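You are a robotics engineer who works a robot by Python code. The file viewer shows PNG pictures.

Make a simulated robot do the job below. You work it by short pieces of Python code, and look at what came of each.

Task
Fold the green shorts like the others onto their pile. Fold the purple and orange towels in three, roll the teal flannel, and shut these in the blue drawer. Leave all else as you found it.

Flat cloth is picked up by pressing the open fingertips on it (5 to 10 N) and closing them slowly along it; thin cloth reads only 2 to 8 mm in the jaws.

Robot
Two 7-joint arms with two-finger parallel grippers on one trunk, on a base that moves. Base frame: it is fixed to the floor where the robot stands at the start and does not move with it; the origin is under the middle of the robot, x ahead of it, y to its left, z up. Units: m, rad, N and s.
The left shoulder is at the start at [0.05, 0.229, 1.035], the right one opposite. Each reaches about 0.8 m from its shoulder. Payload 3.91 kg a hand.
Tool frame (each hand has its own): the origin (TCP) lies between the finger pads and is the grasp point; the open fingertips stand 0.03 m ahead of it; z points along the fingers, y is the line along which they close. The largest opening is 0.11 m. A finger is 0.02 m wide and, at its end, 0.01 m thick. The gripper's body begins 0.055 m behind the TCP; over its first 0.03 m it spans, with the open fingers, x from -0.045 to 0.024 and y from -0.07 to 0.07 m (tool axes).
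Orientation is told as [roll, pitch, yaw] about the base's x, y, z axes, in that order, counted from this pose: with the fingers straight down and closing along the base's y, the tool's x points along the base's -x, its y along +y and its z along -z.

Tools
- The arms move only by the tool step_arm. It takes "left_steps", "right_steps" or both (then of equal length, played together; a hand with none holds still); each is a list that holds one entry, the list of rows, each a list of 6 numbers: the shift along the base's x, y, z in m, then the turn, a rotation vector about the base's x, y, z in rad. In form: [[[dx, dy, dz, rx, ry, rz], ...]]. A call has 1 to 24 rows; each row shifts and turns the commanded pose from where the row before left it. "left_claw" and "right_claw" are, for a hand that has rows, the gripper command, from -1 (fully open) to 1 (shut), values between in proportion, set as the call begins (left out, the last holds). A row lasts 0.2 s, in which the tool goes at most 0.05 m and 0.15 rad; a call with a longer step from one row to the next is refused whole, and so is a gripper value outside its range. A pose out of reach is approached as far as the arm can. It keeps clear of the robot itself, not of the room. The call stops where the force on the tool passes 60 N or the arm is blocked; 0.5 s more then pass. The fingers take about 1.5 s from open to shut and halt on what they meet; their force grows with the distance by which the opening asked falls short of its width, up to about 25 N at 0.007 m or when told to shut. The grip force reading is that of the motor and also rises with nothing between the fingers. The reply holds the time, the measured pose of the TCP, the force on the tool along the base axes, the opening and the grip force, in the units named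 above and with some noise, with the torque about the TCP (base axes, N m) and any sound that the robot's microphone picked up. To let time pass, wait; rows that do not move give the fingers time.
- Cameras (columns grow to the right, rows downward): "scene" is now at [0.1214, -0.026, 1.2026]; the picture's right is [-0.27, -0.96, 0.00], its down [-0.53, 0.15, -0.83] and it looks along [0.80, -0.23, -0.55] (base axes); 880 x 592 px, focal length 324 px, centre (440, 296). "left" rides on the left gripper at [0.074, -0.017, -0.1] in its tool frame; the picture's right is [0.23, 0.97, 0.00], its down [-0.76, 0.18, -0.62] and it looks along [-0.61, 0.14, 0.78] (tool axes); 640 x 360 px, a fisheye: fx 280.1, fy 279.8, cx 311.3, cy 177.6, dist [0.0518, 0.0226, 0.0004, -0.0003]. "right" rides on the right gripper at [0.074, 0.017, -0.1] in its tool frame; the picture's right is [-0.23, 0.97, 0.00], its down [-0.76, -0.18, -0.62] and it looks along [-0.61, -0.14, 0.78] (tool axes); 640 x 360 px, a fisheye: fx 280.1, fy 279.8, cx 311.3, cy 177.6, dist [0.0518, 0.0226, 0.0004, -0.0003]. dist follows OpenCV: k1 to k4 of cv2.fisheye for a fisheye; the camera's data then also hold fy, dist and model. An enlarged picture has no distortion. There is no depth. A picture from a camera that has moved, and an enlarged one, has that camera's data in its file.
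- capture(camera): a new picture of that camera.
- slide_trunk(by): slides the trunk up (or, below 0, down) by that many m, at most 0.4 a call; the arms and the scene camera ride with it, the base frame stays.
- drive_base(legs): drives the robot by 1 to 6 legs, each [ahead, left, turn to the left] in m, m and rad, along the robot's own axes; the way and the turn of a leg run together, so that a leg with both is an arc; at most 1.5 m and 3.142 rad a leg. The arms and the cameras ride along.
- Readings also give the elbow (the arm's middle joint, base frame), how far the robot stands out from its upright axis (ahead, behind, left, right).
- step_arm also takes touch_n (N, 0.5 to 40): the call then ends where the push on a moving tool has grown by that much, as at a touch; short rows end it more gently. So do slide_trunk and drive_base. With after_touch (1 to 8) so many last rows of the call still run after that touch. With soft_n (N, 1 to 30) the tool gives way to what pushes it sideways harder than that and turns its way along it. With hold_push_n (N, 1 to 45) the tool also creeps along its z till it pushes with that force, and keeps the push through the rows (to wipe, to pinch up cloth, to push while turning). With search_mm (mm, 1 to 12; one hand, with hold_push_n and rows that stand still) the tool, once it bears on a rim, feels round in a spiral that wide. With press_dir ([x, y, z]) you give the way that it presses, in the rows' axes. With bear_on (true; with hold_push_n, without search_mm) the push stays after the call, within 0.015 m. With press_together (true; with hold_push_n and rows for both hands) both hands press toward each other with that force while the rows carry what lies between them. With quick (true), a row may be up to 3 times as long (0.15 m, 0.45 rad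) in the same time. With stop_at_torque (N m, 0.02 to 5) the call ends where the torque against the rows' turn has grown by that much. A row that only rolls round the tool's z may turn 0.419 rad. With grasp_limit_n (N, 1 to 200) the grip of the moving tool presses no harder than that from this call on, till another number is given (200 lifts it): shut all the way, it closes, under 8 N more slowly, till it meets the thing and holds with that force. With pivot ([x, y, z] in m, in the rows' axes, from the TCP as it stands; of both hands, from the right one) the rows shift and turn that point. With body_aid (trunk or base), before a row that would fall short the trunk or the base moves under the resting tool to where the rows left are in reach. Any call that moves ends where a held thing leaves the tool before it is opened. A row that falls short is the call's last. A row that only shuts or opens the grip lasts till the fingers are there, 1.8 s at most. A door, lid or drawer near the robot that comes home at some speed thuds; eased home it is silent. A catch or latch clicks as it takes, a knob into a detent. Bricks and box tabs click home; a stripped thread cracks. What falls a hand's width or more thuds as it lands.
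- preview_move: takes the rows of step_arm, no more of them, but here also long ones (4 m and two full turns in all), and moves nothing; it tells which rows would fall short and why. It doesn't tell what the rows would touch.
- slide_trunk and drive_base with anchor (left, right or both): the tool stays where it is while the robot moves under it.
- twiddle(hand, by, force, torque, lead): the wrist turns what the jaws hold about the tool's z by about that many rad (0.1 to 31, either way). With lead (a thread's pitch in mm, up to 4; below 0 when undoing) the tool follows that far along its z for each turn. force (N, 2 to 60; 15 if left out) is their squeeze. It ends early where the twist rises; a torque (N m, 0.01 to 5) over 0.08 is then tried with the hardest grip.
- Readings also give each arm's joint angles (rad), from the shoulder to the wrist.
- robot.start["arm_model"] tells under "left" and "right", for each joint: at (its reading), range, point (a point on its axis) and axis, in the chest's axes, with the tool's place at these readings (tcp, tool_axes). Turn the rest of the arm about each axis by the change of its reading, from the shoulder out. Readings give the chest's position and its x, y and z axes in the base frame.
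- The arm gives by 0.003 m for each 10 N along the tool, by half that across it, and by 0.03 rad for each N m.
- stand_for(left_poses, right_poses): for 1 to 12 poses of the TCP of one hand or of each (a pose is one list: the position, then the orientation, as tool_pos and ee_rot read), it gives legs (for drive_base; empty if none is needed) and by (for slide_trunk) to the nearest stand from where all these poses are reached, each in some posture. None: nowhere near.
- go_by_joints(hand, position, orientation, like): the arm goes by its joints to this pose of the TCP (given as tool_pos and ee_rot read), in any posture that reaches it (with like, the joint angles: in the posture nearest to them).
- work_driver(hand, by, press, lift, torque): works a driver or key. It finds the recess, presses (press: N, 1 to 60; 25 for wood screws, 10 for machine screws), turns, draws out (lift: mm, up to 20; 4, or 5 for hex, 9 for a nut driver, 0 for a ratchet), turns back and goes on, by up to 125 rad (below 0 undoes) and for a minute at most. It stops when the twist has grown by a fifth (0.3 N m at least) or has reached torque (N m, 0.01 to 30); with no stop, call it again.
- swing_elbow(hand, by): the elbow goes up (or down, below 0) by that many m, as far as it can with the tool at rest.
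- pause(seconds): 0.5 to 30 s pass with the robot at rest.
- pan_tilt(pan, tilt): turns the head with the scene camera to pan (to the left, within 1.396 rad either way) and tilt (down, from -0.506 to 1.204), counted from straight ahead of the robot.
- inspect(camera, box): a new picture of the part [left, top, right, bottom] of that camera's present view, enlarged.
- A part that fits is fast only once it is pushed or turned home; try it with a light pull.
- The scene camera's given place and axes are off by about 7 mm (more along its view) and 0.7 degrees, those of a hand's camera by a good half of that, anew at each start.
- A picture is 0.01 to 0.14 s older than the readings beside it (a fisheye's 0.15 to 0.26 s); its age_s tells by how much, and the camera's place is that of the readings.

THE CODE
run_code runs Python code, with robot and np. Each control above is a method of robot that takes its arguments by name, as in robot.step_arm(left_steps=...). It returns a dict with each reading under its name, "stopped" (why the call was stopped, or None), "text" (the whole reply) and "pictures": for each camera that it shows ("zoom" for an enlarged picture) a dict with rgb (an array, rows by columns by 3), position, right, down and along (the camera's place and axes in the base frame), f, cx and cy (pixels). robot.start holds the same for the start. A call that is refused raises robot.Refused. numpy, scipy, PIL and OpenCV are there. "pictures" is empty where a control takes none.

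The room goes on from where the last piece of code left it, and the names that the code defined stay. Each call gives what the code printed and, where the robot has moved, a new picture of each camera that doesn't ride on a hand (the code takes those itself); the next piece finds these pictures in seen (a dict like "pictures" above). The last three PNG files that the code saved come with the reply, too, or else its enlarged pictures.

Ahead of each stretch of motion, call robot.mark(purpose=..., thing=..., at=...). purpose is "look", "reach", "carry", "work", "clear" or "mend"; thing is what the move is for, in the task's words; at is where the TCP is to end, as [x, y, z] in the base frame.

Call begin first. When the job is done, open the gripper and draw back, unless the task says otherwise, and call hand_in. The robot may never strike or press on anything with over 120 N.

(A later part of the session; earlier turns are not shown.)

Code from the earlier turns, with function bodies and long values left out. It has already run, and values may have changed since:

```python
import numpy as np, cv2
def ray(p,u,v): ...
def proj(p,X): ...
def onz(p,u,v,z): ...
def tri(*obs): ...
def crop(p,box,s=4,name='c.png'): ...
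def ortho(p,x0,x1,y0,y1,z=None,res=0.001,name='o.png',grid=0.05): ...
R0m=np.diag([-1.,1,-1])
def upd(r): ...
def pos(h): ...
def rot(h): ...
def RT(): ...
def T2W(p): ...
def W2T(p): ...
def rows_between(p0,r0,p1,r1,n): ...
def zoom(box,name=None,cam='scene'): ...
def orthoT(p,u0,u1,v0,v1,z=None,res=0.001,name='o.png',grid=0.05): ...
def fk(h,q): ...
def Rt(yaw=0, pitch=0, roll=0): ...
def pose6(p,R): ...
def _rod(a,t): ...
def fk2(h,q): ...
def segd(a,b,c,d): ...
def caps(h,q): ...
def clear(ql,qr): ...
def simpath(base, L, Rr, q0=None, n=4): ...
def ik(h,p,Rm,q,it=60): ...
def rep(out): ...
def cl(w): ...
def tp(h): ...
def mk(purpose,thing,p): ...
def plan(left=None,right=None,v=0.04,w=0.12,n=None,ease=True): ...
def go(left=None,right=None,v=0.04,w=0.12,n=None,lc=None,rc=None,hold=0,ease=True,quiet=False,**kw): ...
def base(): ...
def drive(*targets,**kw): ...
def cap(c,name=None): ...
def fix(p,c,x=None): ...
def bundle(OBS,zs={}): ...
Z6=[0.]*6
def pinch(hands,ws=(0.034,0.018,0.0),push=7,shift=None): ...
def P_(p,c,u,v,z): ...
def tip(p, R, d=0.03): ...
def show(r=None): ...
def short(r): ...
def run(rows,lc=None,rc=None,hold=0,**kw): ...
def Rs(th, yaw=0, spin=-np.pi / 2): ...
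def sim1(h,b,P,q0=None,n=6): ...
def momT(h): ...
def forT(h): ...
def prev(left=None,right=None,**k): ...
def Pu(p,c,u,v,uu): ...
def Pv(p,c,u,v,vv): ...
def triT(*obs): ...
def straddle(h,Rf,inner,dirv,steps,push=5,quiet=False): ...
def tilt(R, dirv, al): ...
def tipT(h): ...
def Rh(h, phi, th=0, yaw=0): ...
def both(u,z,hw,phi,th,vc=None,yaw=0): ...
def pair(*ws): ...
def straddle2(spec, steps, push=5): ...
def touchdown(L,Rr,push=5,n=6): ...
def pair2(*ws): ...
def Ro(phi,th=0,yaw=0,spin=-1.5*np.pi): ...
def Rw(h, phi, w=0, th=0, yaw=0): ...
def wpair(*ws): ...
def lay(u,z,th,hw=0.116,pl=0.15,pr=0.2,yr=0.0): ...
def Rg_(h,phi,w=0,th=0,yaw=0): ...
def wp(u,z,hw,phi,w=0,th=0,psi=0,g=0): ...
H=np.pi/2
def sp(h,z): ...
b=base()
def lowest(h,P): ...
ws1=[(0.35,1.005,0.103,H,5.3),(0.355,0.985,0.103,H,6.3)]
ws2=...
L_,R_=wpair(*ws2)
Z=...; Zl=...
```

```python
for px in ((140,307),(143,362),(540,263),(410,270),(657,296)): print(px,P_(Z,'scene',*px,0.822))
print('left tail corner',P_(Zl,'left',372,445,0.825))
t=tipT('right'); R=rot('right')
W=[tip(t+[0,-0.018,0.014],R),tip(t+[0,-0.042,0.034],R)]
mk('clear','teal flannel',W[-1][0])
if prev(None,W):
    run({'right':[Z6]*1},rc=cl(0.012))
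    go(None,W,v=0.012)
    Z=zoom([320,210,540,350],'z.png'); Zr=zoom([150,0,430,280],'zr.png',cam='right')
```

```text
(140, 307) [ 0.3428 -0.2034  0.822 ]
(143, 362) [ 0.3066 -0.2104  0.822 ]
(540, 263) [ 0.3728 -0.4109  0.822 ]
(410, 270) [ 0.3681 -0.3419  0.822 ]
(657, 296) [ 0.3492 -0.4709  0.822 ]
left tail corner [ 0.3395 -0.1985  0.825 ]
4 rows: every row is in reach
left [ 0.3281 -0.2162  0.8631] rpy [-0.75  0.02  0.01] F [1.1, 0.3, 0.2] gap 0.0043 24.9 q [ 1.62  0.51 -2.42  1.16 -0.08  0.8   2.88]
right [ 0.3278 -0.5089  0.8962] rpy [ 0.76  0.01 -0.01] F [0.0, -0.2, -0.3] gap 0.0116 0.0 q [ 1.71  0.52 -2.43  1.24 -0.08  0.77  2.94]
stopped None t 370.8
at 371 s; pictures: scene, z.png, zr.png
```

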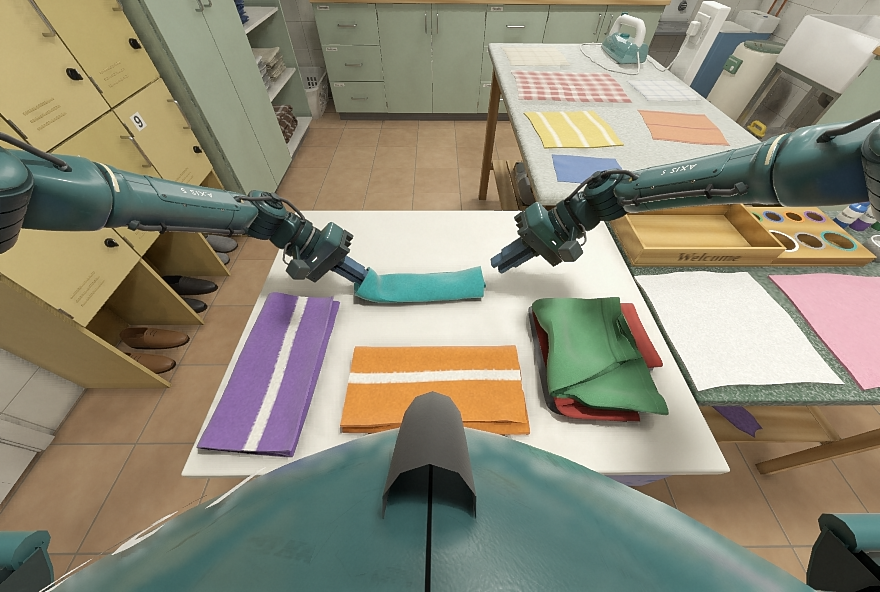

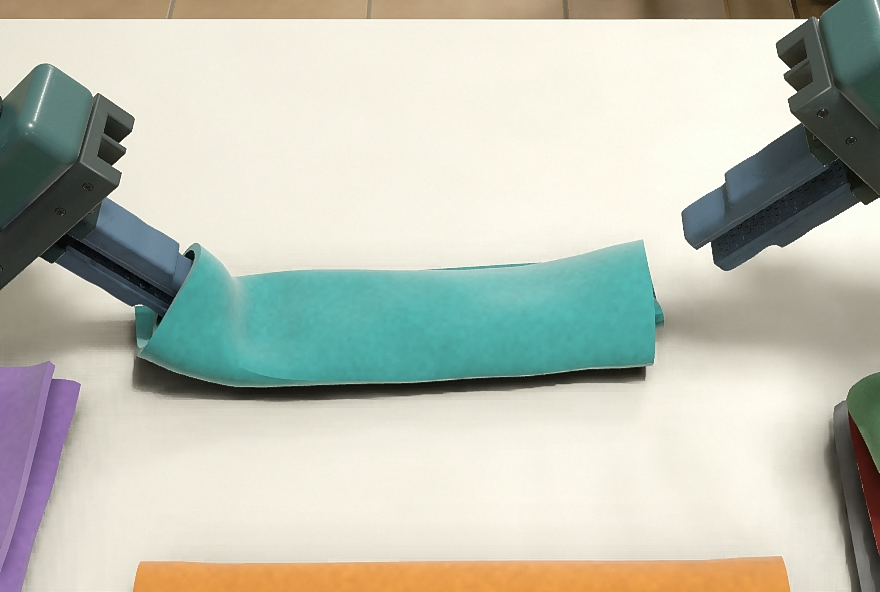

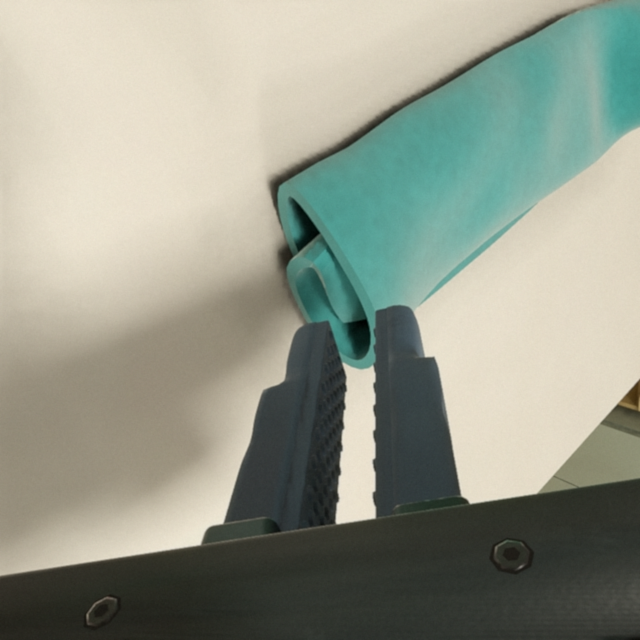

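```python
for px in ((283,185),(300,190),(340,262),(372,320),(372,355),(345,355),(295,270),(318,240),(310,265),(350,320),(296,250)):
    print(px,Pv(Zr,'right',*px,-0.462).round(4))
print(triT((Zr,'right',283,190),(Z,'scene',654,362)), triT((Zr,'right',376,335),(Z,'scene',642,241)))
RC=-0.338
W=[tip([0.325,-0.485,0.915],Rg_('right',0.5,5.5,0.1)),tip([0.315,-0.43,0.925],Rg_('right',0.2,4.3,0.25)),tip([0.305,RC,0.885],Rg_('right',0,np.pi,0.35))]
rep(simpath(base(),None,W,n=8))
mk('reach','teal flannel',tip([0.315,RC,0.84],W[-1][1])[0])
if prev(None,W):
    go(None,W,rc=-1.0,w=0.14)
    Z=zoom([320,210,540,350],'z.png'); Rc=cap('right','r.png')
```

```text
(283, 185) [ 0.294  -0.462   0.8221]
(300, 190) [ 0.2954 -0.462   0.8314]
(340, 262) [ 0.3193 -0.462   0.8416]
(372, 320) [ 0.3402 -0.462   0.8504]
(372, 355) [ 0.357  -0.462   0.8442]
(345, 355) [ 0.3624 -0.462   0.8253]
(295, 270) [ 0.3267 -0.462   0.8099]
(318, 240) [ 0.3124 -0.462   0.8326]
(310, 265) [ 0.323 -0.462  0.822]
(350, 320) [ 0.3433 -0.462   0.8368]
(296, 250) [ 0.3178 -0.462   0.8158]
(array([ 0.2959, -0.465 ,  0.8298]), array([0.0029, 0.0029])) (array([ 0.3502, -0.461 ,  0.8543]), array([0.0056, 0.0056]))
   [0.    0.    0.222] [ 1.62  0.51 -2.42  1.16 -0.08  0.8   2.88] [ 1.96  0.47 -2.5   1.48 -0.46  0.61  2.56]
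   [0.    0.    0.167] [ 1.62  0.51 -2.42  1.16 -0.08  0.8   2.88] [ 2.1   0.18 -2.54  1.63 -1.04  0.5   2.15]
   [0.    0.    0.032] [ 1.62  0.51 -2.42  1.16 -0.08  0.8   2.88] [ 1.98 -0.19 -2.47  1.46 -1.33  0.68  1.5 ]
31 rows: every row is in reach
left [ 0.3281 -0.2162  0.8631] rpy [-0.75  0.02  0.01] F [1.0, 0.4, 0.1] gap 0.0043 25.4 q [ 1.63  0.52 -2.42  1.16 -0.08  0.8   2.89]
right [ 0.2946 -0.3373  0.9125] rpy [ 0.01  0.35 -3.14] F [-0.2, -0.3, -0.4] gap 0.1099 0.0 q [ 1.84 -0.05 -2.26  1.45 -1.58  0.89  1.53]
stopped None t 377.0
at 377 s; pictures: scene, z.png, r.png
```

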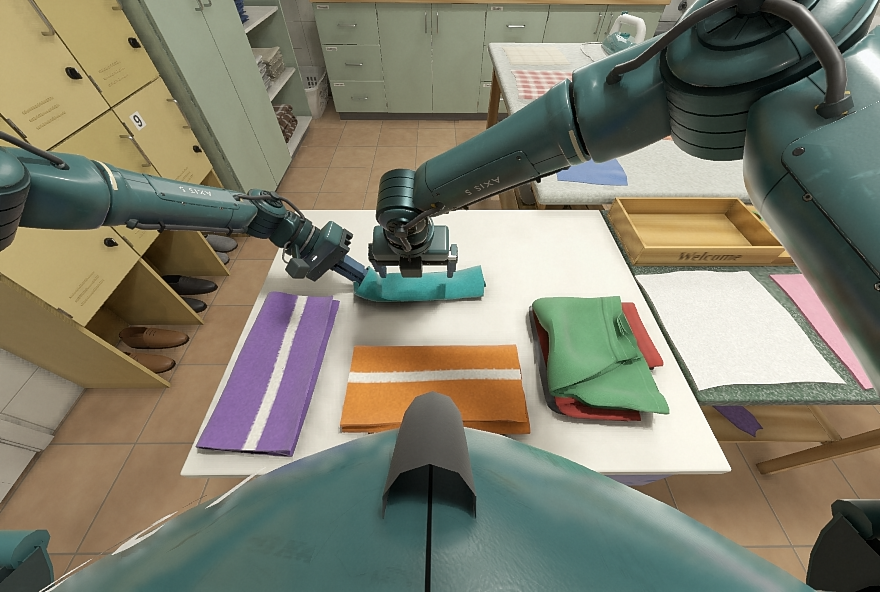

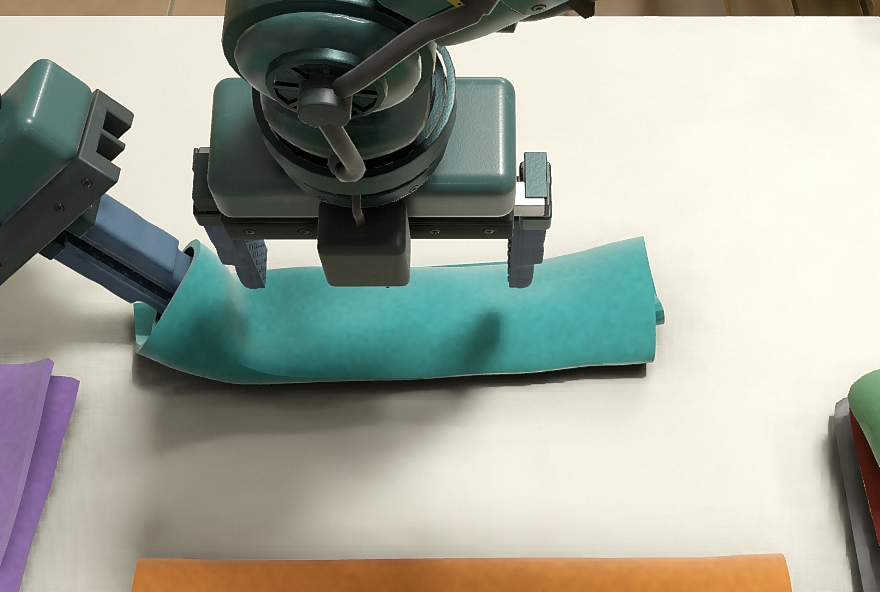

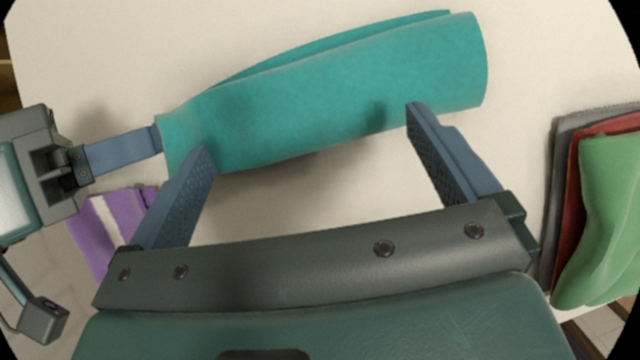

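```python
orthoT(fix(Rc,'right'),0.25,0.42,-0.50,-0.18,z=0.828,res=0.0004,name='o.png',grid=0.02)
def tang(p,c,px,py):
    o,d=ray(fix(p,c),px,py); o=W2T(o); d=RT().inv().apply(d)
    f=lambda z:(o+d*(z-o[2])/d[2]).round(4)
    return f(0.82),f(0.84)
for nm,p,c,pts in (('scene far',Z,'scene',[(280,268),(470,266),(560,257),(620,243)]),('scene near',Z,'scene',[(260,383),(400,379),(520,372),(640,363)]),('hand far',Rc,'right',[(240,81),(320,55),(400,29),(460,13)]),('hand near',Rc,'right',[(240,171),(320,151),(390,129),(470,109)]),('tail',Rc,'right',[(240,72),(320,39),(400,17)])):
    for q in pts: print(nm,q,*tang(p,c,*q))
```

```text
scene far (280, 268) [ 0.3694 -0.2731  0.82  ] [ 0.351 -0.277  0.84 ]
scene far (470, 266) [ 0.3704 -0.3736  0.82  ] [ 0.352  -0.3735  0.84  ]
scene far (560, 257) [ 0.3767 -0.4216  0.82  ] [ 0.358  -0.4196  0.84  ]
scene far (620, 243) [ 0.3869 -0.4544  0.82  ] [ 0.3678 -0.4511  0.84  ]
scene near (260, 383) [ 0.2928 -0.2699  0.82  ] [ 0.2774 -0.2739  0.84  ]
scene near (400, 379) [ 0.2949 -0.3386  0.82  ] [ 0.2794 -0.3399  0.84  ]
scene near (520, 372) [ 0.299 -0.398  0.82 ] [ 0.2834 -0.3969  0.84  ]
scene near (640, 363) [ 0.3044 -0.4581  0.82  ] [ 0.2885 -0.4546  0.84  ]
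hand far (240, 81) [ 0.3472 -0.2925  0.82  ] [ 0.3454 -0.2988  0.84  ]
hand far (320, 55) [ 0.3519 -0.3565  0.82  ] [ 0.3496 -0.3569  0.84  ]
hand far (400, 29) [ 0.3605 -0.4188  0.82  ] [ 0.3575 -0.4133  0.84  ]
hand far (460, 13) [ 0.3675 -0.4689  0.82  ] [ 0.3637 -0.4587  0.84  ]
hand near (240, 171) [ 0.2766 -0.2729  0.82  ] [ 0.2814 -0.281   0.84  ]
hand near (320, 151) [ 0.28   -0.3414  0.82  ] [ 0.2845 -0.3432  0.84  ]
hand near (390, 129) [ 0.287  -0.3982  0.82  ] [ 0.2908 -0.3946  0.84  ]
hand near (470, 109) [ 0.2923 -0.4662  0.82  ] [ 0.2956 -0.4562  0.84  ]
tail (240, 72) [ 0.354  -0.2942  0.82  ] [ 0.3515 -0.3003  0.84  ]
tail (320, 39) [ 0.3636 -0.359   0.82  ] [ 0.3603 -0.3591  0.84  ]
tail (400, 17) [ 0.3695 -0.4207  0.82  ] [ 0.3656 -0.415   0.84  ]
at 377 s; pictures: o.png
```

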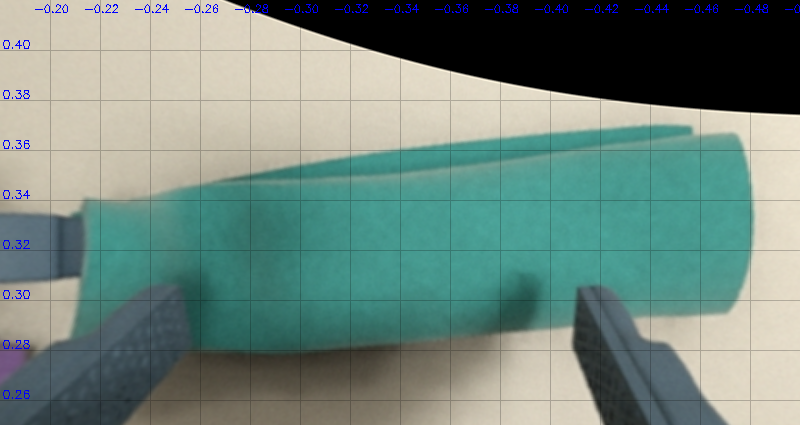

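```python
Rp=Rg_('right',0,np.pi,0.15,0.08)
W=[tip([0.318,RC,0.858],Rp),tip([0.324,RC,0.8385],Rp)]
t=tipT('left'); R=rot('left')
WL=[tip(t+[0,0.018,0.014],R),tip(t+[0.0,0.045,0.036],R)]
if prev(None,W):
    go(None,W,v=0.02,quiet=True); print(forT('right'))
    mk('clear','teal flannel',WL[-1][0])
    run({'left':[Z6]*1},lc=cl(0.012))
    go(WL,None,v=0.012)
    Z=zoom([320,210,540,350],'z.png'); Zl=zoom([180,0,480,300],'zl.png',cam='left'); Rc=cap('right','r.png')
```

```text
5 rows: every row is in reach
[ 0.2528 -0.3689  0.2   ]
left [ 0.3281 -0.171   0.899 ] rpy [-0.75  0.02  0.01] F [1.1, 0.6, 0.3] gap 0.0122 0.0 q [ 1.72  0.61 -2.45  1.2  -0.11  0.89  2.89]
right [ 0.32   -0.3384  0.8689] rpy [-0.    0.15 -3.07] F [0.0, -0.4, -0.4] gap 0.1099 0.0 q [ 1.62 -0.06 -2.17  1.1  -1.36  1.    1.05]
stopped None t 380.8
at 381 s; pictures: scene, z.png, zl.png, r.png
```

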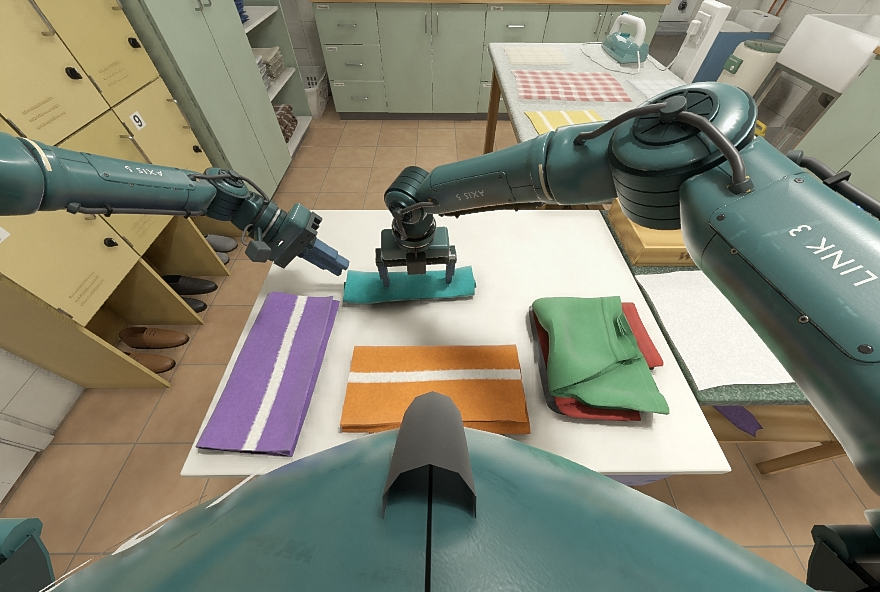

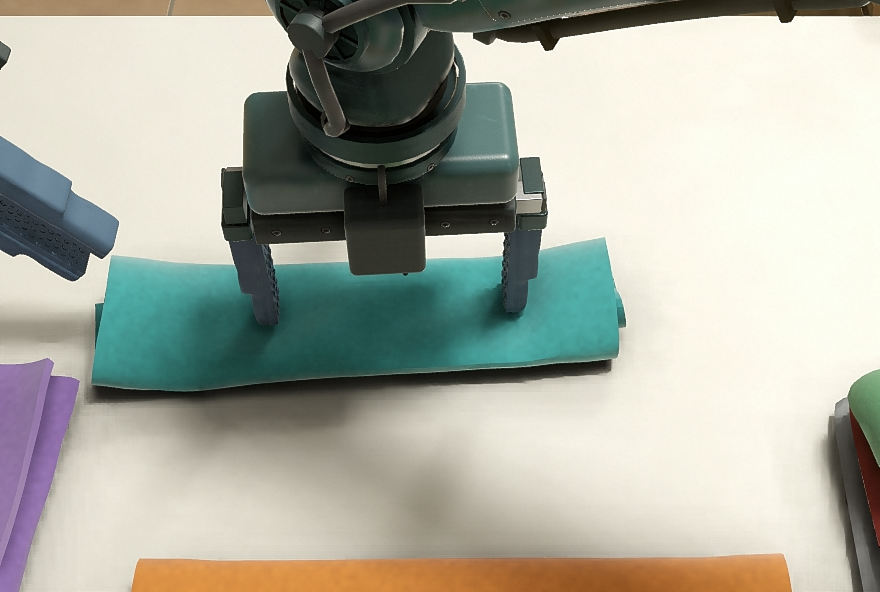

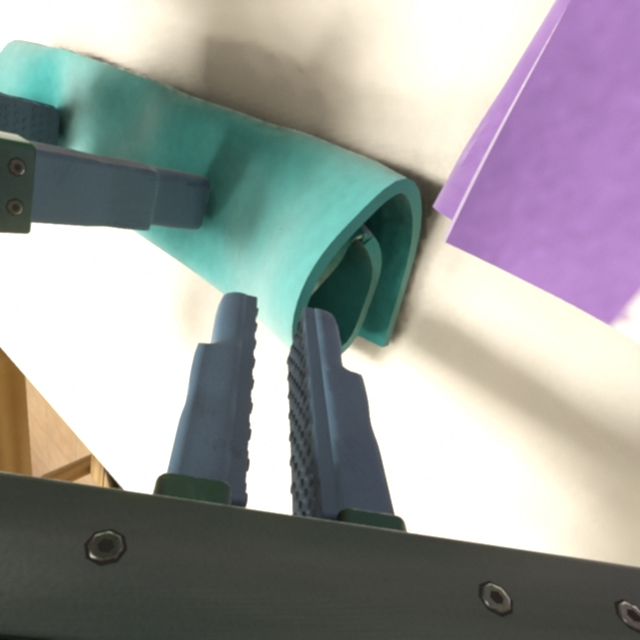

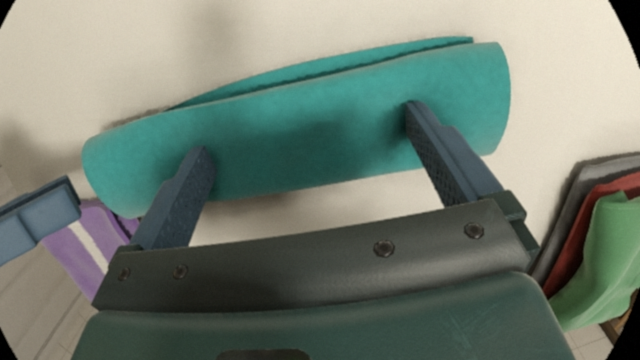

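```python
print(triT((Zl,'left',412,182),(Z,'scene',93,384)), triT((Zl,'left',388,344),(Z,'scene',96,304)))
for px in ((412,182),(420,230),(388,344),(365,232),(378,270),(350,345),(298,330),(310,280),(350,220),(330,262)):
    print(px,Pv(Zl,'left',*px,-0.188).round(4))
orthoT(fix(Rc,'right'),0.25,0.42,-0.50,-0.16,z=0.832,res=0.0004,name='o.png',grid=0.02);
Zl2=zoom([310,70,400,175],'zl.png',cam='left')
```

```text
(array([ 0.2845, -0.1916,  0.8299]), array([0.0003, 0.0003])) (array([ 0.3446, -0.1798,  0.8184]), array([0.0011, 0.0011]))
(412, 182) [ 0.2828 -0.188   0.8371]
(420, 230) [ 0.3002 -0.188   0.8151]
(388, 344) [ 0.3569 -0.188   0.7934]
(365, 232) [ 0.297  -0.188   0.8544]
(378, 270) [ 0.3127 -0.188   0.8352]
(350, 345) [ 0.3453 -0.188   0.8323]
(298, 330) [ 0.3269 -0.188   0.873 ]
(310, 280) [ 0.3092 -0.188   0.8756]
(350, 220) [ 0.2924 -0.188   0.8654]
(330, 262) [ 0.3047 -0.188   0.8682]
at 381 s; pictures: o.png, zl.png
```

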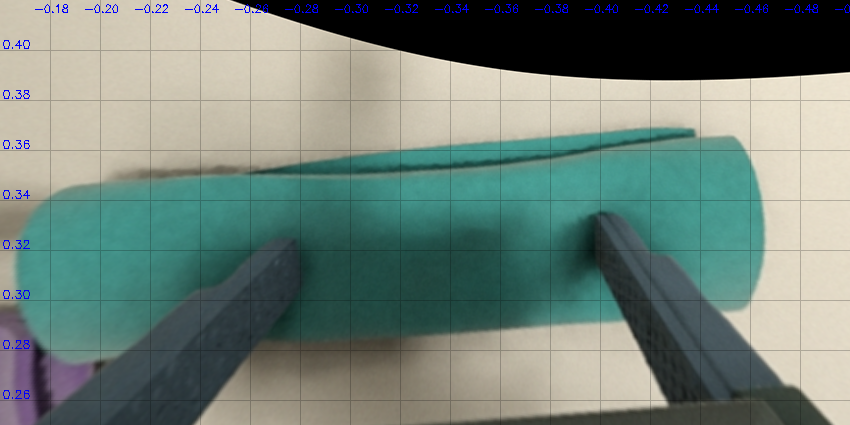

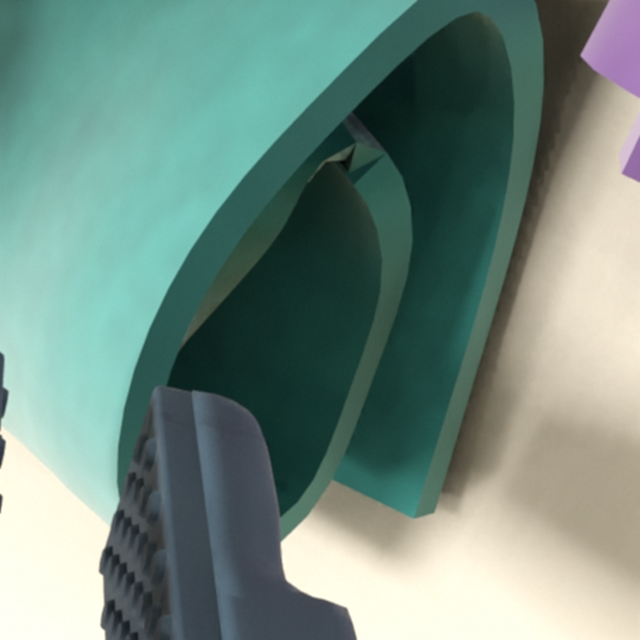

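```python
RC=-0.322
Rp=Rg_('right',0,np.pi,0.15,0.06); Rp2=Rg_('right',0,np.pi,0.3,0.05)
t=tipT('left'); R=rot('left')
W=[tip([0.320,-0.331,0.848],Rp),tip([0.315,RC,0.845],Rp),tip([0.316,RC,0.8335],Rp)]
WL=[tip(t+[0.01,0.015,0.005],R),tip(t+[0.02,0.03,0.008],R),tip(t+[0.025,0.04,0.008],R)]
W2=[tip([0.35,RC,0.8335],Rp)]
mk('work','teal flannel',tip([0.38,RC,0.8335],Rp2)[0])
if prev(WL,W):
    go(WL,W,v=0.015,quiet=True); print(forT('right'))
    Zl0=zoom([260,0,500,240],'zl0.png',cam='left')
    go(None,W2,v=0.008,ease=False); print(forT('right'))
    Z=zoom([320,210,540,350],'z.png'); Zl=zoom([260,0,500,240],'zl.png',cam='left')
```

```text
4 rows: every row is in reach
[ 0.1537 -0.3826  0.5   ]
left [ 0.3532 -0.1308  0.9062] rpy [-0.75  0.02  0.01] F [1.0, 0.3, 0.4] gap 0.0122 0.0 q [ 1.65  0.62 -2.37  0.98 -0.16  1.07  2.88]
right [ 0.3443 -0.3229  0.863 ] rpy [ 0.    0.16 -3.09] F [-0.9, -0.4, 0.4] gap 0.1099 0.1 q [ 1.55 -0.15 -2.14  0.87 -1.34  1.04  0.95]
stopped None t 383.7
[-0.8369 -0.5192  0.4   ]
at 384 s; pictures: scene, zl0.png, z.png, zl.png
```

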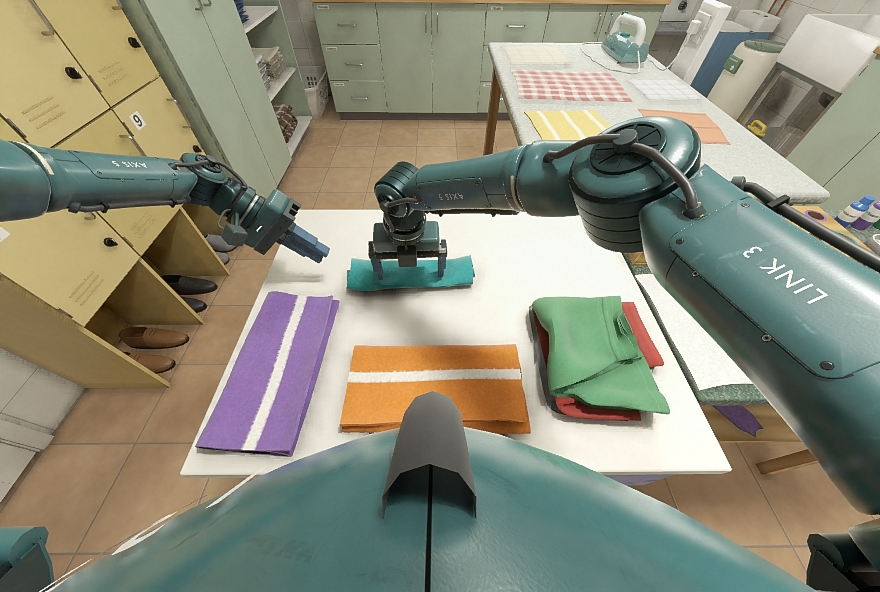

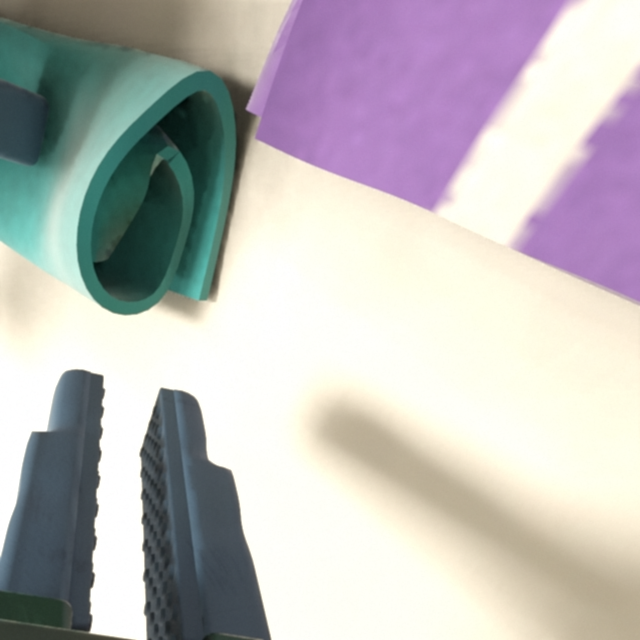

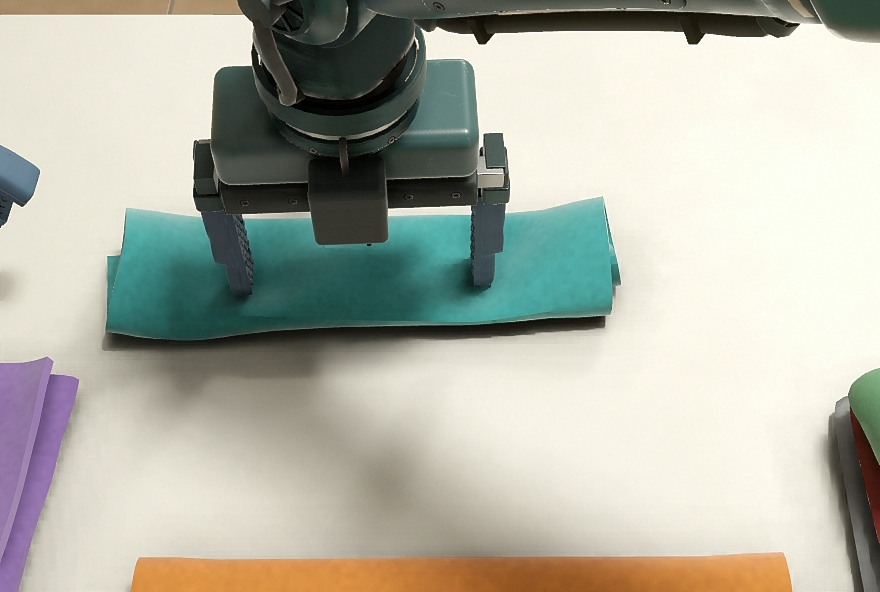

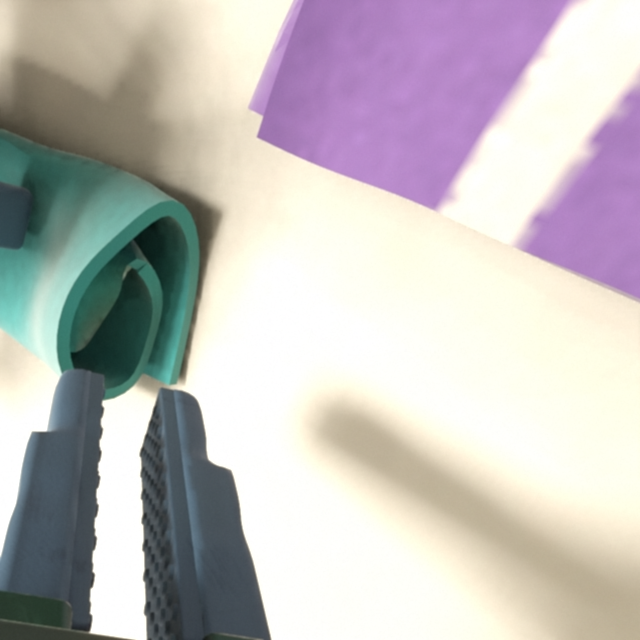

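```python
Rc=cap('right','r.png')
orthoT(fix(Rc,'right'),0.28,0.45,-0.50,-0.16,z=0.832,res=0.0004,name='o.png',grid=0.02);
O=1.5*np.pi
VC=-0.318
def sq(u,z,th,hw=0.068,phi=0.35,g=0.0,vc=None,w=O):
    vc=VC if vc is None else vc
    d=np.array([-np.sin(g),np.cos(g),0])*hw; c=np.array([u,vc,z])
    return tip(c+d,Rg_('left',phi,w,th,g)),tip(c-d,Rg_('right',phi,w,th,g))
def sqp(*ws,**k):
    x=[sq(*w,**k) for w in ws]; return [a[0] for a in x],[a[1] for a in x]
L_,R_=sqp((0.35,0.89,0.12),(0.352,0.825,0.12),(0.33,0.828,0.35),(0.30,0.835,0.0),(0.27,0.838,-0.35),(0.26,0.838,-0.6),(0.29,0.885,-0.6))
rep(simpath(base(),L_,R_,n=8)); print([lowest('right',p) for p in R_[1:4]])
```

```text
   [0.    0.    0.093] [ 1.85  0.42 -2.37  1.36 -0.8   0.7   2.03] [ 1.71  0.26 -2.12  1.26 -1.08  0.79  2.34]
   [0.    0.    0.093] [ 1.69  0.38 -2.37  1.25 -0.82  0.62  1.98] [ 1.57  0.22 -2.15  1.15 -1.11  0.72  2.28]
   [0.    0.    0.093] [ 1.82  0.42 -2.54  1.59 -1.43  0.25  2.58] [ 1.78  0.17 -2.47  1.5  -1.58  0.3   2.93]
   [0.    0.    0.093] [ 1.82  0.36 -2.53  1.42 -0.6   0.61  1.94] [ 1.69  0.23 -2.28  1.33 -0.92  0.69  2.3 ]
   [0.    0.    0.093] [ 1.74  0.28 -2.53  1.18 -0.36  1.03  1.85] [ 1.57  0.18 -2.17  1.07 -0.7   1.1   2.17]
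   [0.    0.    0.093] [ 1.6   0.19 -2.53  0.86 -0.25  1.39  1.83] [ 1.44  0.06 -2.13  0.71 -0.58  1.44  2.09]
   [0.    0.    0.093] [ 1.62  0.14 -2.52  0.7  -0.23  1.55  1.84] [ 1.47 -0.02 -2.1   0.49 -0.56  1.62  2.06]
[array([ 0.274, -0.438,  0.888]), array([ 0.24 , -0.438,  0.871]), array([ 0.37 , -0.438,  0.907])]
at 384 s; pictures: r.png, o.png
```

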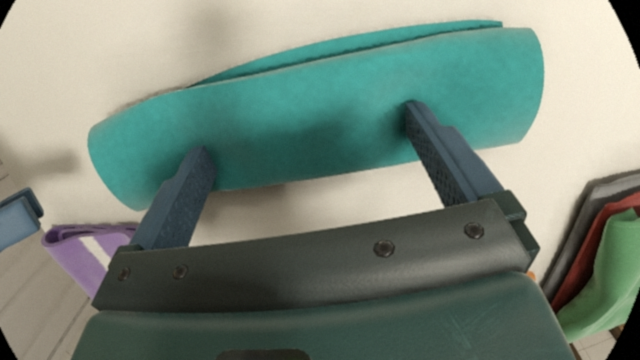

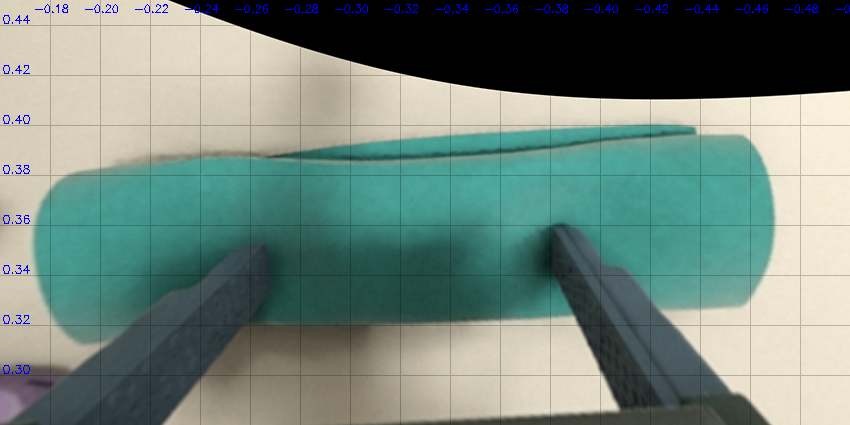

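```python
def sqh(ub,gap,th,zb=0.823,hw=0.068,phi=0.3,g=0.03,vc=None):
    # ub, zb: inner face of the near fingertips
    vc=VC if vc is None else vc
    d=np.array([-np.sin(g),np.cos(g),0])*hw; c=np.array([ub+gap/2*np.cos(th),vc,zb+gap/2*np.sin(th)])
    return tip(c+d+[0,0,0.0025],Rg_('left',phi,O,th,g)),tip(c-d,Rg_('right',phi,np.pi/2,th,g))
a=sqh(0.315,0.086,0.1,0.875); c=sqh(0.315,0.086,0.1)
WL=[tip([0.355,-0.17,0.90],Rg_('left',0.65,6.1,0.02)),tip([0.357,-0.215,0.905],Rg_('left',0.45,5.3,0.07)),a[0],c[0]]
WR=[tip([0.349,-0.325,0.872],Rg_('right',0.02,np.pi-0.1,0.15,0.05)),tip([0.355,-0.37,0.89],Rg_('right',0.2,2.3,0.12,0.04)),a[1],c[1]]
rep(simpath(base(),WL,WR,n=8))
mk('work','teal flannel',c[1][0])
if prev(WL,WR):
    rows=plan(WL,WR,0.02,0.12); 
    r=run({h:x[:3] for h,x in rows.items()},lc=cl(0.086))
    r=run({h:x[3:] for h,x in rows.items()},rc=cl(0.086)); show()
    Z=zoom([320,200,540,340],'z.png'); Lc=cap('left','l.png'); Rc=cap('right','r.png')
```

```text
[0.    0.    0.059] [ 1.76  0.6  -2.4   1.12 -0.27  0.95  2.81] [ 1.64 -0.09 -2.1   0.97 -1.31  1.07  0.87]
   [0.    0.    0.087] [ 1.84  0.5  -2.38  1.27 -0.58  0.81  2.36] [ 1.63  0.17 -1.98  1.15 -1.3   1.01  0.02]
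   [0.    0.    0.062] [ 1.84  0.37 -2.39  1.31 -0.81  0.72  2.09] [ 1.55  0.26 -1.89  1.14 -1.3   0.99 -0.81]
   [0.    0.    0.062] [ 1.71  0.34 -2.4   1.23 -0.83  0.66  2.06] [ 1.45  0.22 -1.91  1.06 -1.33  0.92 -0.85]
19 rows: every row is in reach
left [ 0.353  -0.242   0.8587] rpy [ 0.11 -0.3  -1.57] F [1.4, 0.7, 0.2] gap 0.0858 0.0 q [ 1.64  0.4  -2.24  1.23 -1.03  0.74  2.15]
right [ 0.3582 -0.3946  0.8554] rpy [ 0.1   0.3  -1.51] F [-0.4, -0.4, -0.3] gap 0.0858 0.1 q [ 1.44  0.21 -1.9   1.03 -1.33  0.93 -0.87]
stopped None t 388.8
at 389 s; pictures: scene, z.png, l.png, r.png
```

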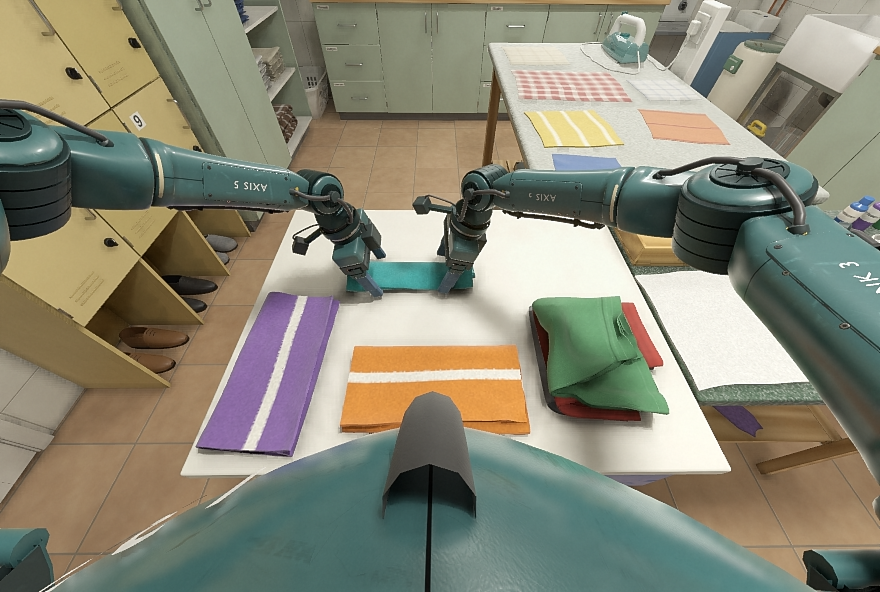

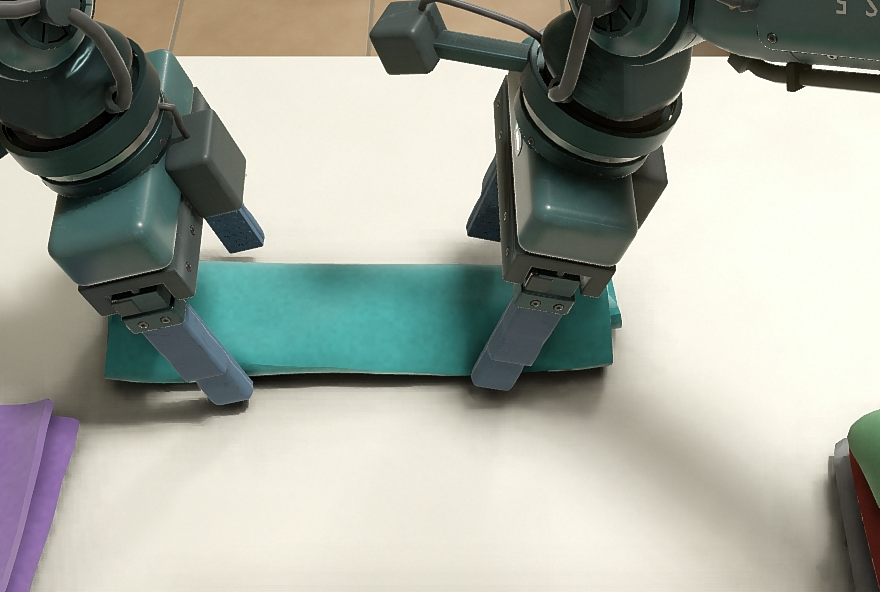

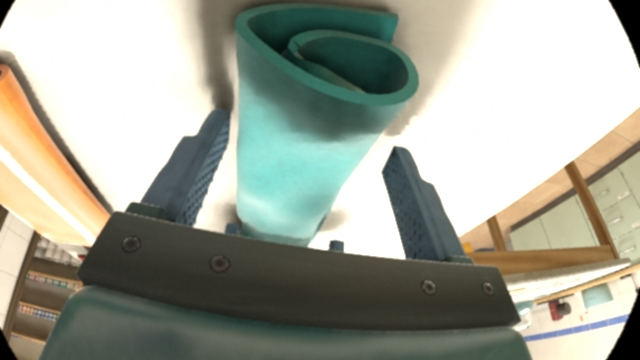

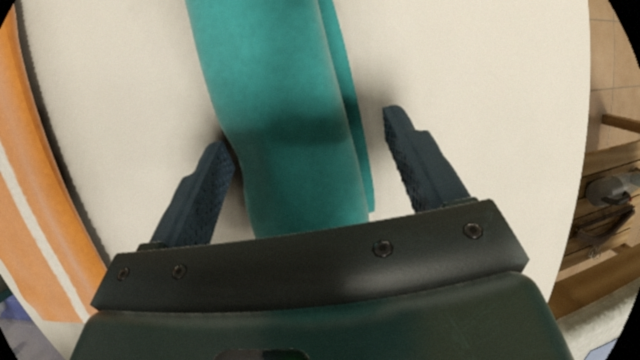

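```python
def squeeze(steps,ub=0.315):
    for g,th in steps:
        a,b_=sqh(ub,g,th)
        r=run(plan([a],[b_],n=1,ease=False),lc=cl(g),rc=cl(g))
        print(r['left_finger_gap'],r['right_finger_gap'],r['left_finger_force'],r['right_finger_force'],r['stopped'])
squeeze([(0.071,0.09),(0.058,0.11),(0.047,0.14)],0.317)
Z=zoom([320,200,540,340],'z.png'); Lc=cap('left','l.png'); Rc=cap('right','r.png')
```

```text
0.0708 0.0708 0.1 0.0 None
0.058 0.0563 0.4 0.1 None
0.0452 0.0464 0.6 0.6 None
at 392 s; pictures: scene, z.png, l.png, r.png
```

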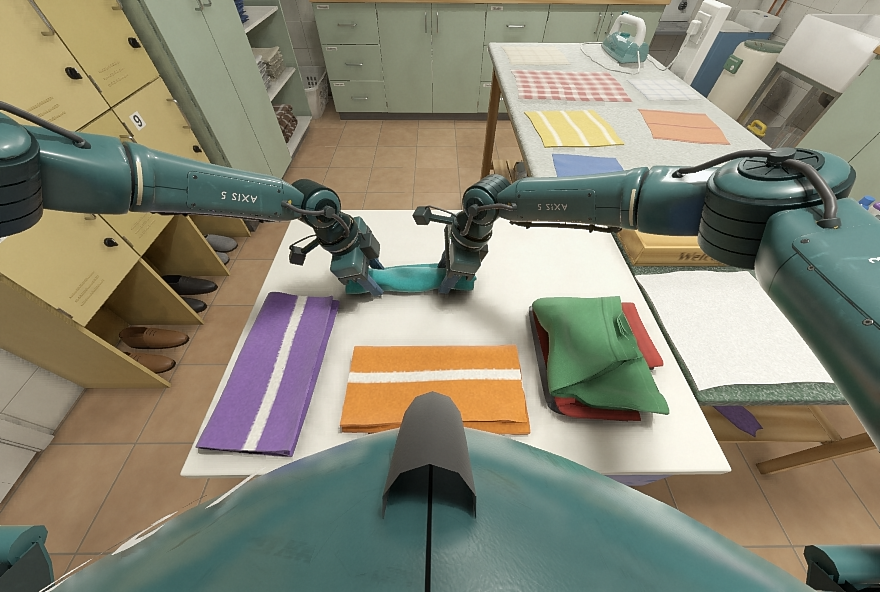

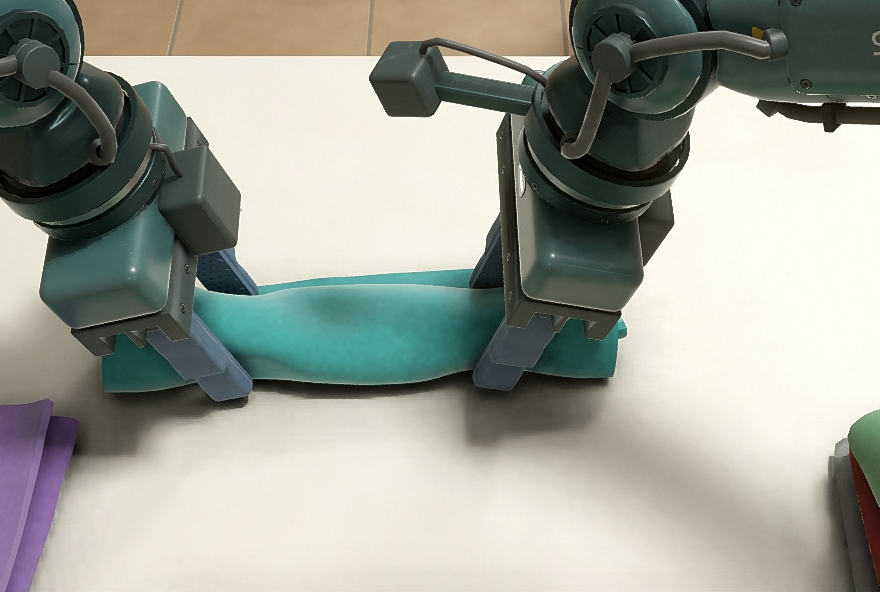

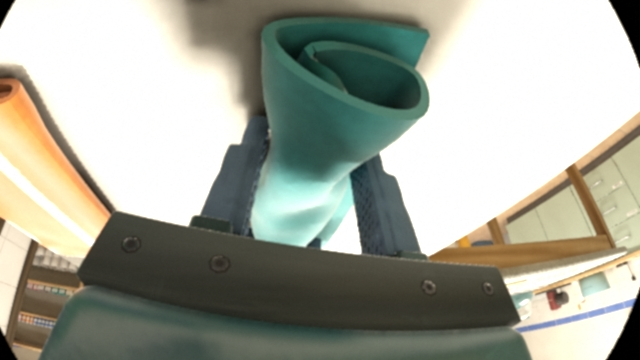

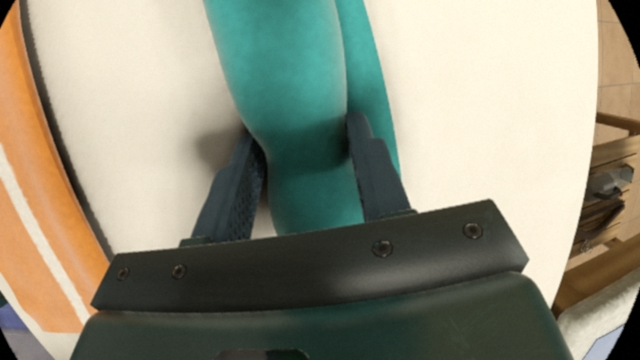

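```python
squeeze([(0.035,0.18)],0.317)
def sqc(u,z,th,hw=0.068,phi=0.3,g=0.02,vc=None,d=0.014):
    # u,z: the roll's middle, d behind the fingertips
    vc=VC if vc is None else vc
    e=np.array([-np.sin(g),np.cos(g),0])*hw; c=np.array([u,vc,z])+d*np.array([np.sin(th),0,-np.cos(th)])
    return tip(c+e+[0,0,0.0025],Rg_('left',phi,O,th,g)),tip(c-e,Rg_('right',phi,np.pi/2,th,g))
print(tipT('left'),tipT('right'))
P=[sqc(0.315,0.8415,-0.05,vc=-0.325),sqc(0.29,0.8445,-0.35,vc=-0.337),sqc(0.265,0.8465,-0.68,vc=-0.347)]
WL,WR=[p[0] for p in P],[p[1] for p in P]
rep(simpath(base(),WL,WR,n=8))
if prev(WL,WR,w=0.08):
    go(WL,WR,w=0.08)
    Z=zoom([320,220,540,360],'z.png'); Lc=cap('left','l.png'); Rc=cap('right','r.png')
```

```text
0.0351 0.0336 0.2 0.0 None
[ 0.3321 -0.2498  0.8288] [ 0.3365 -0.3852  0.8258]
   [0.    0.    0.062] [ 1.61  0.44 -2.15  1.29 -1.04  0.88  2.19] [ 1.45  0.27 -1.9   1.16 -1.26  1.01 -0.81]
   [0.    0.    0.062] [ 1.53  0.35 -2.09  1.07 -0.84  1.21  2.11] [ 1.4   0.21 -1.84  0.94 -1.06  1.31 -0.94]
   [0.    0.    0.062] [ 1.41  0.19 -2.06  0.72 -0.69  1.58  2.06] [ 1.31  0.06 -1.81  0.54 -0.91  1.68 -1.05]
13 rows: every row is in reach
left [ 0.2731 -0.269   0.863 ] rpy [-0.7  -0.24 -1.36] F [2.8, 0.2, 5.3] gap 0.0348 0.1 q [ 1.41  0.2  -2.05  0.73 -0.7   1.58  2.06]
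right [ 0.2759 -0.4237  0.8589] rpy [-0.7   0.24 -1.74] F [0.8, 0.0, 1.4] gap 0.0336 0.1 q [ 1.3   0.05 -1.79  0.52 -0.93  1.69 -1.06]
stopped None t 395.6
at 396 s; pictures: scene, z.png, l.png, r.png
```

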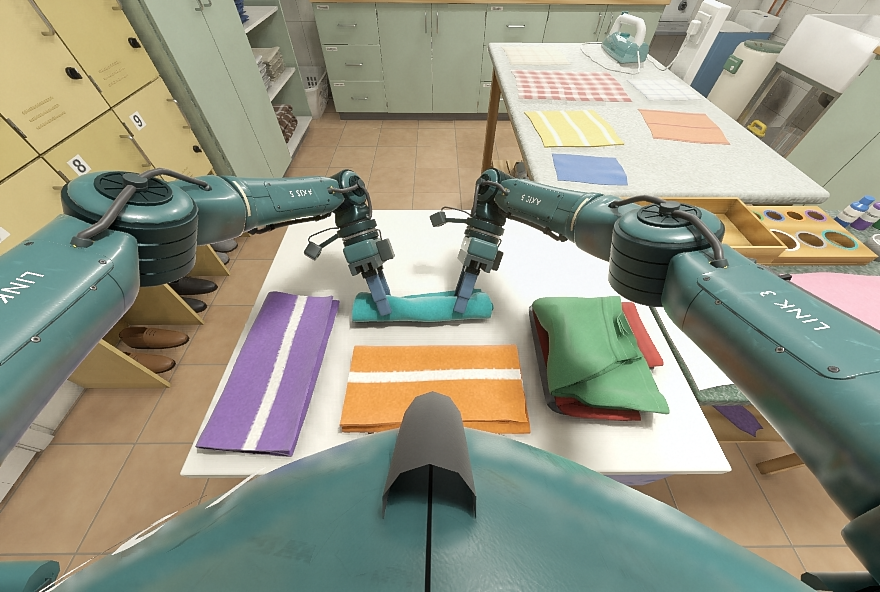

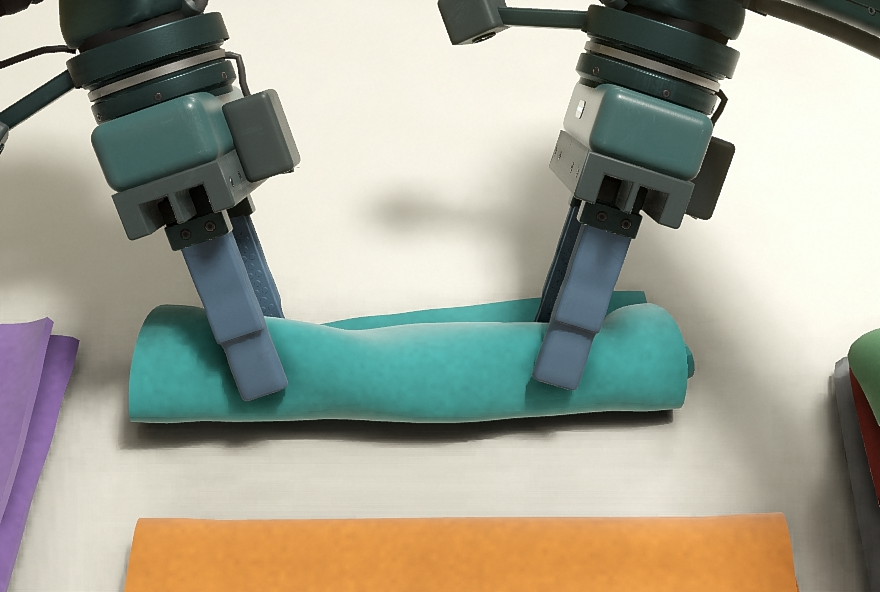

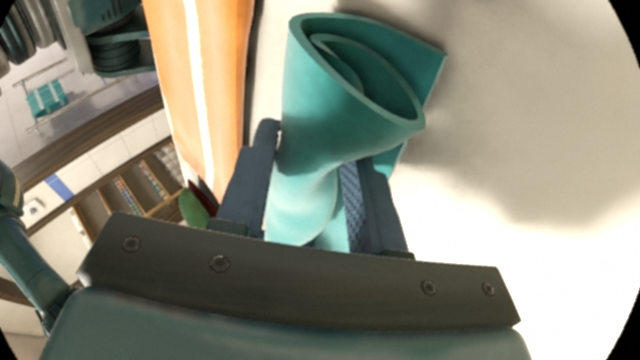

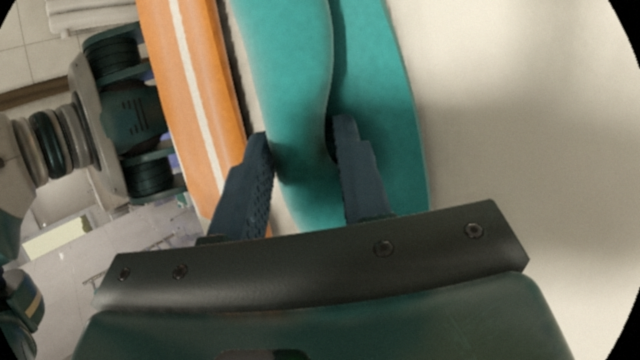

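```python
def offs(h,du,dz,th,g=0.02,dv=0):
    t=tipT(h); return tip(t+[du,dv,dz],Rg_(h,0.3,O if h=='left' else np.pi/2,th,g))
W1=[[offs(h,-0.006,0.008,-0.68)] for h in ('left','right')]
W2=[[offs(h,-0.006,0.008,-0.68),offs(h,0.014,0.028,-0.6),offs(h,0.018,0.055,-0.3)] for h in ('left','right')]
if prev(*W2):
    run(plan(*W1,n=1,ease=False),lc=cl(0.052),rc=cl(0.052))
    go(W2[0][1:],W2[1][1:],v=0.015,w=0.1,lc=cl(0.066),rc=cl(0.066))
    Z=zoom([320,220,540,360],'z.png'); Lc=cap('left','l.png'); Rc=cap('right','r.png')
```

```text
6 rows: every row is in reach
left [ 0.282  -0.2697  0.9223] rpy [-0.32 -0.28 -1.46] F [1.2, 1.0, 0.1] gap 0.0664 0.1 q [ 1.67  0.42 -2.07  1.27 -0.88  1.2   2.24]
right [ 0.2846 -0.4234  0.9196] rpy [-0.32  0.29 -1.64] F [-0.2, -0.2, -0.7] gap 0.0664 0.2 q [ 1.53  0.33 -1.83  1.18 -1.06  1.31 -0.82]
stopped None t 398.5
at 398 s; pictures: scene, z.png, l.png, r.png
```

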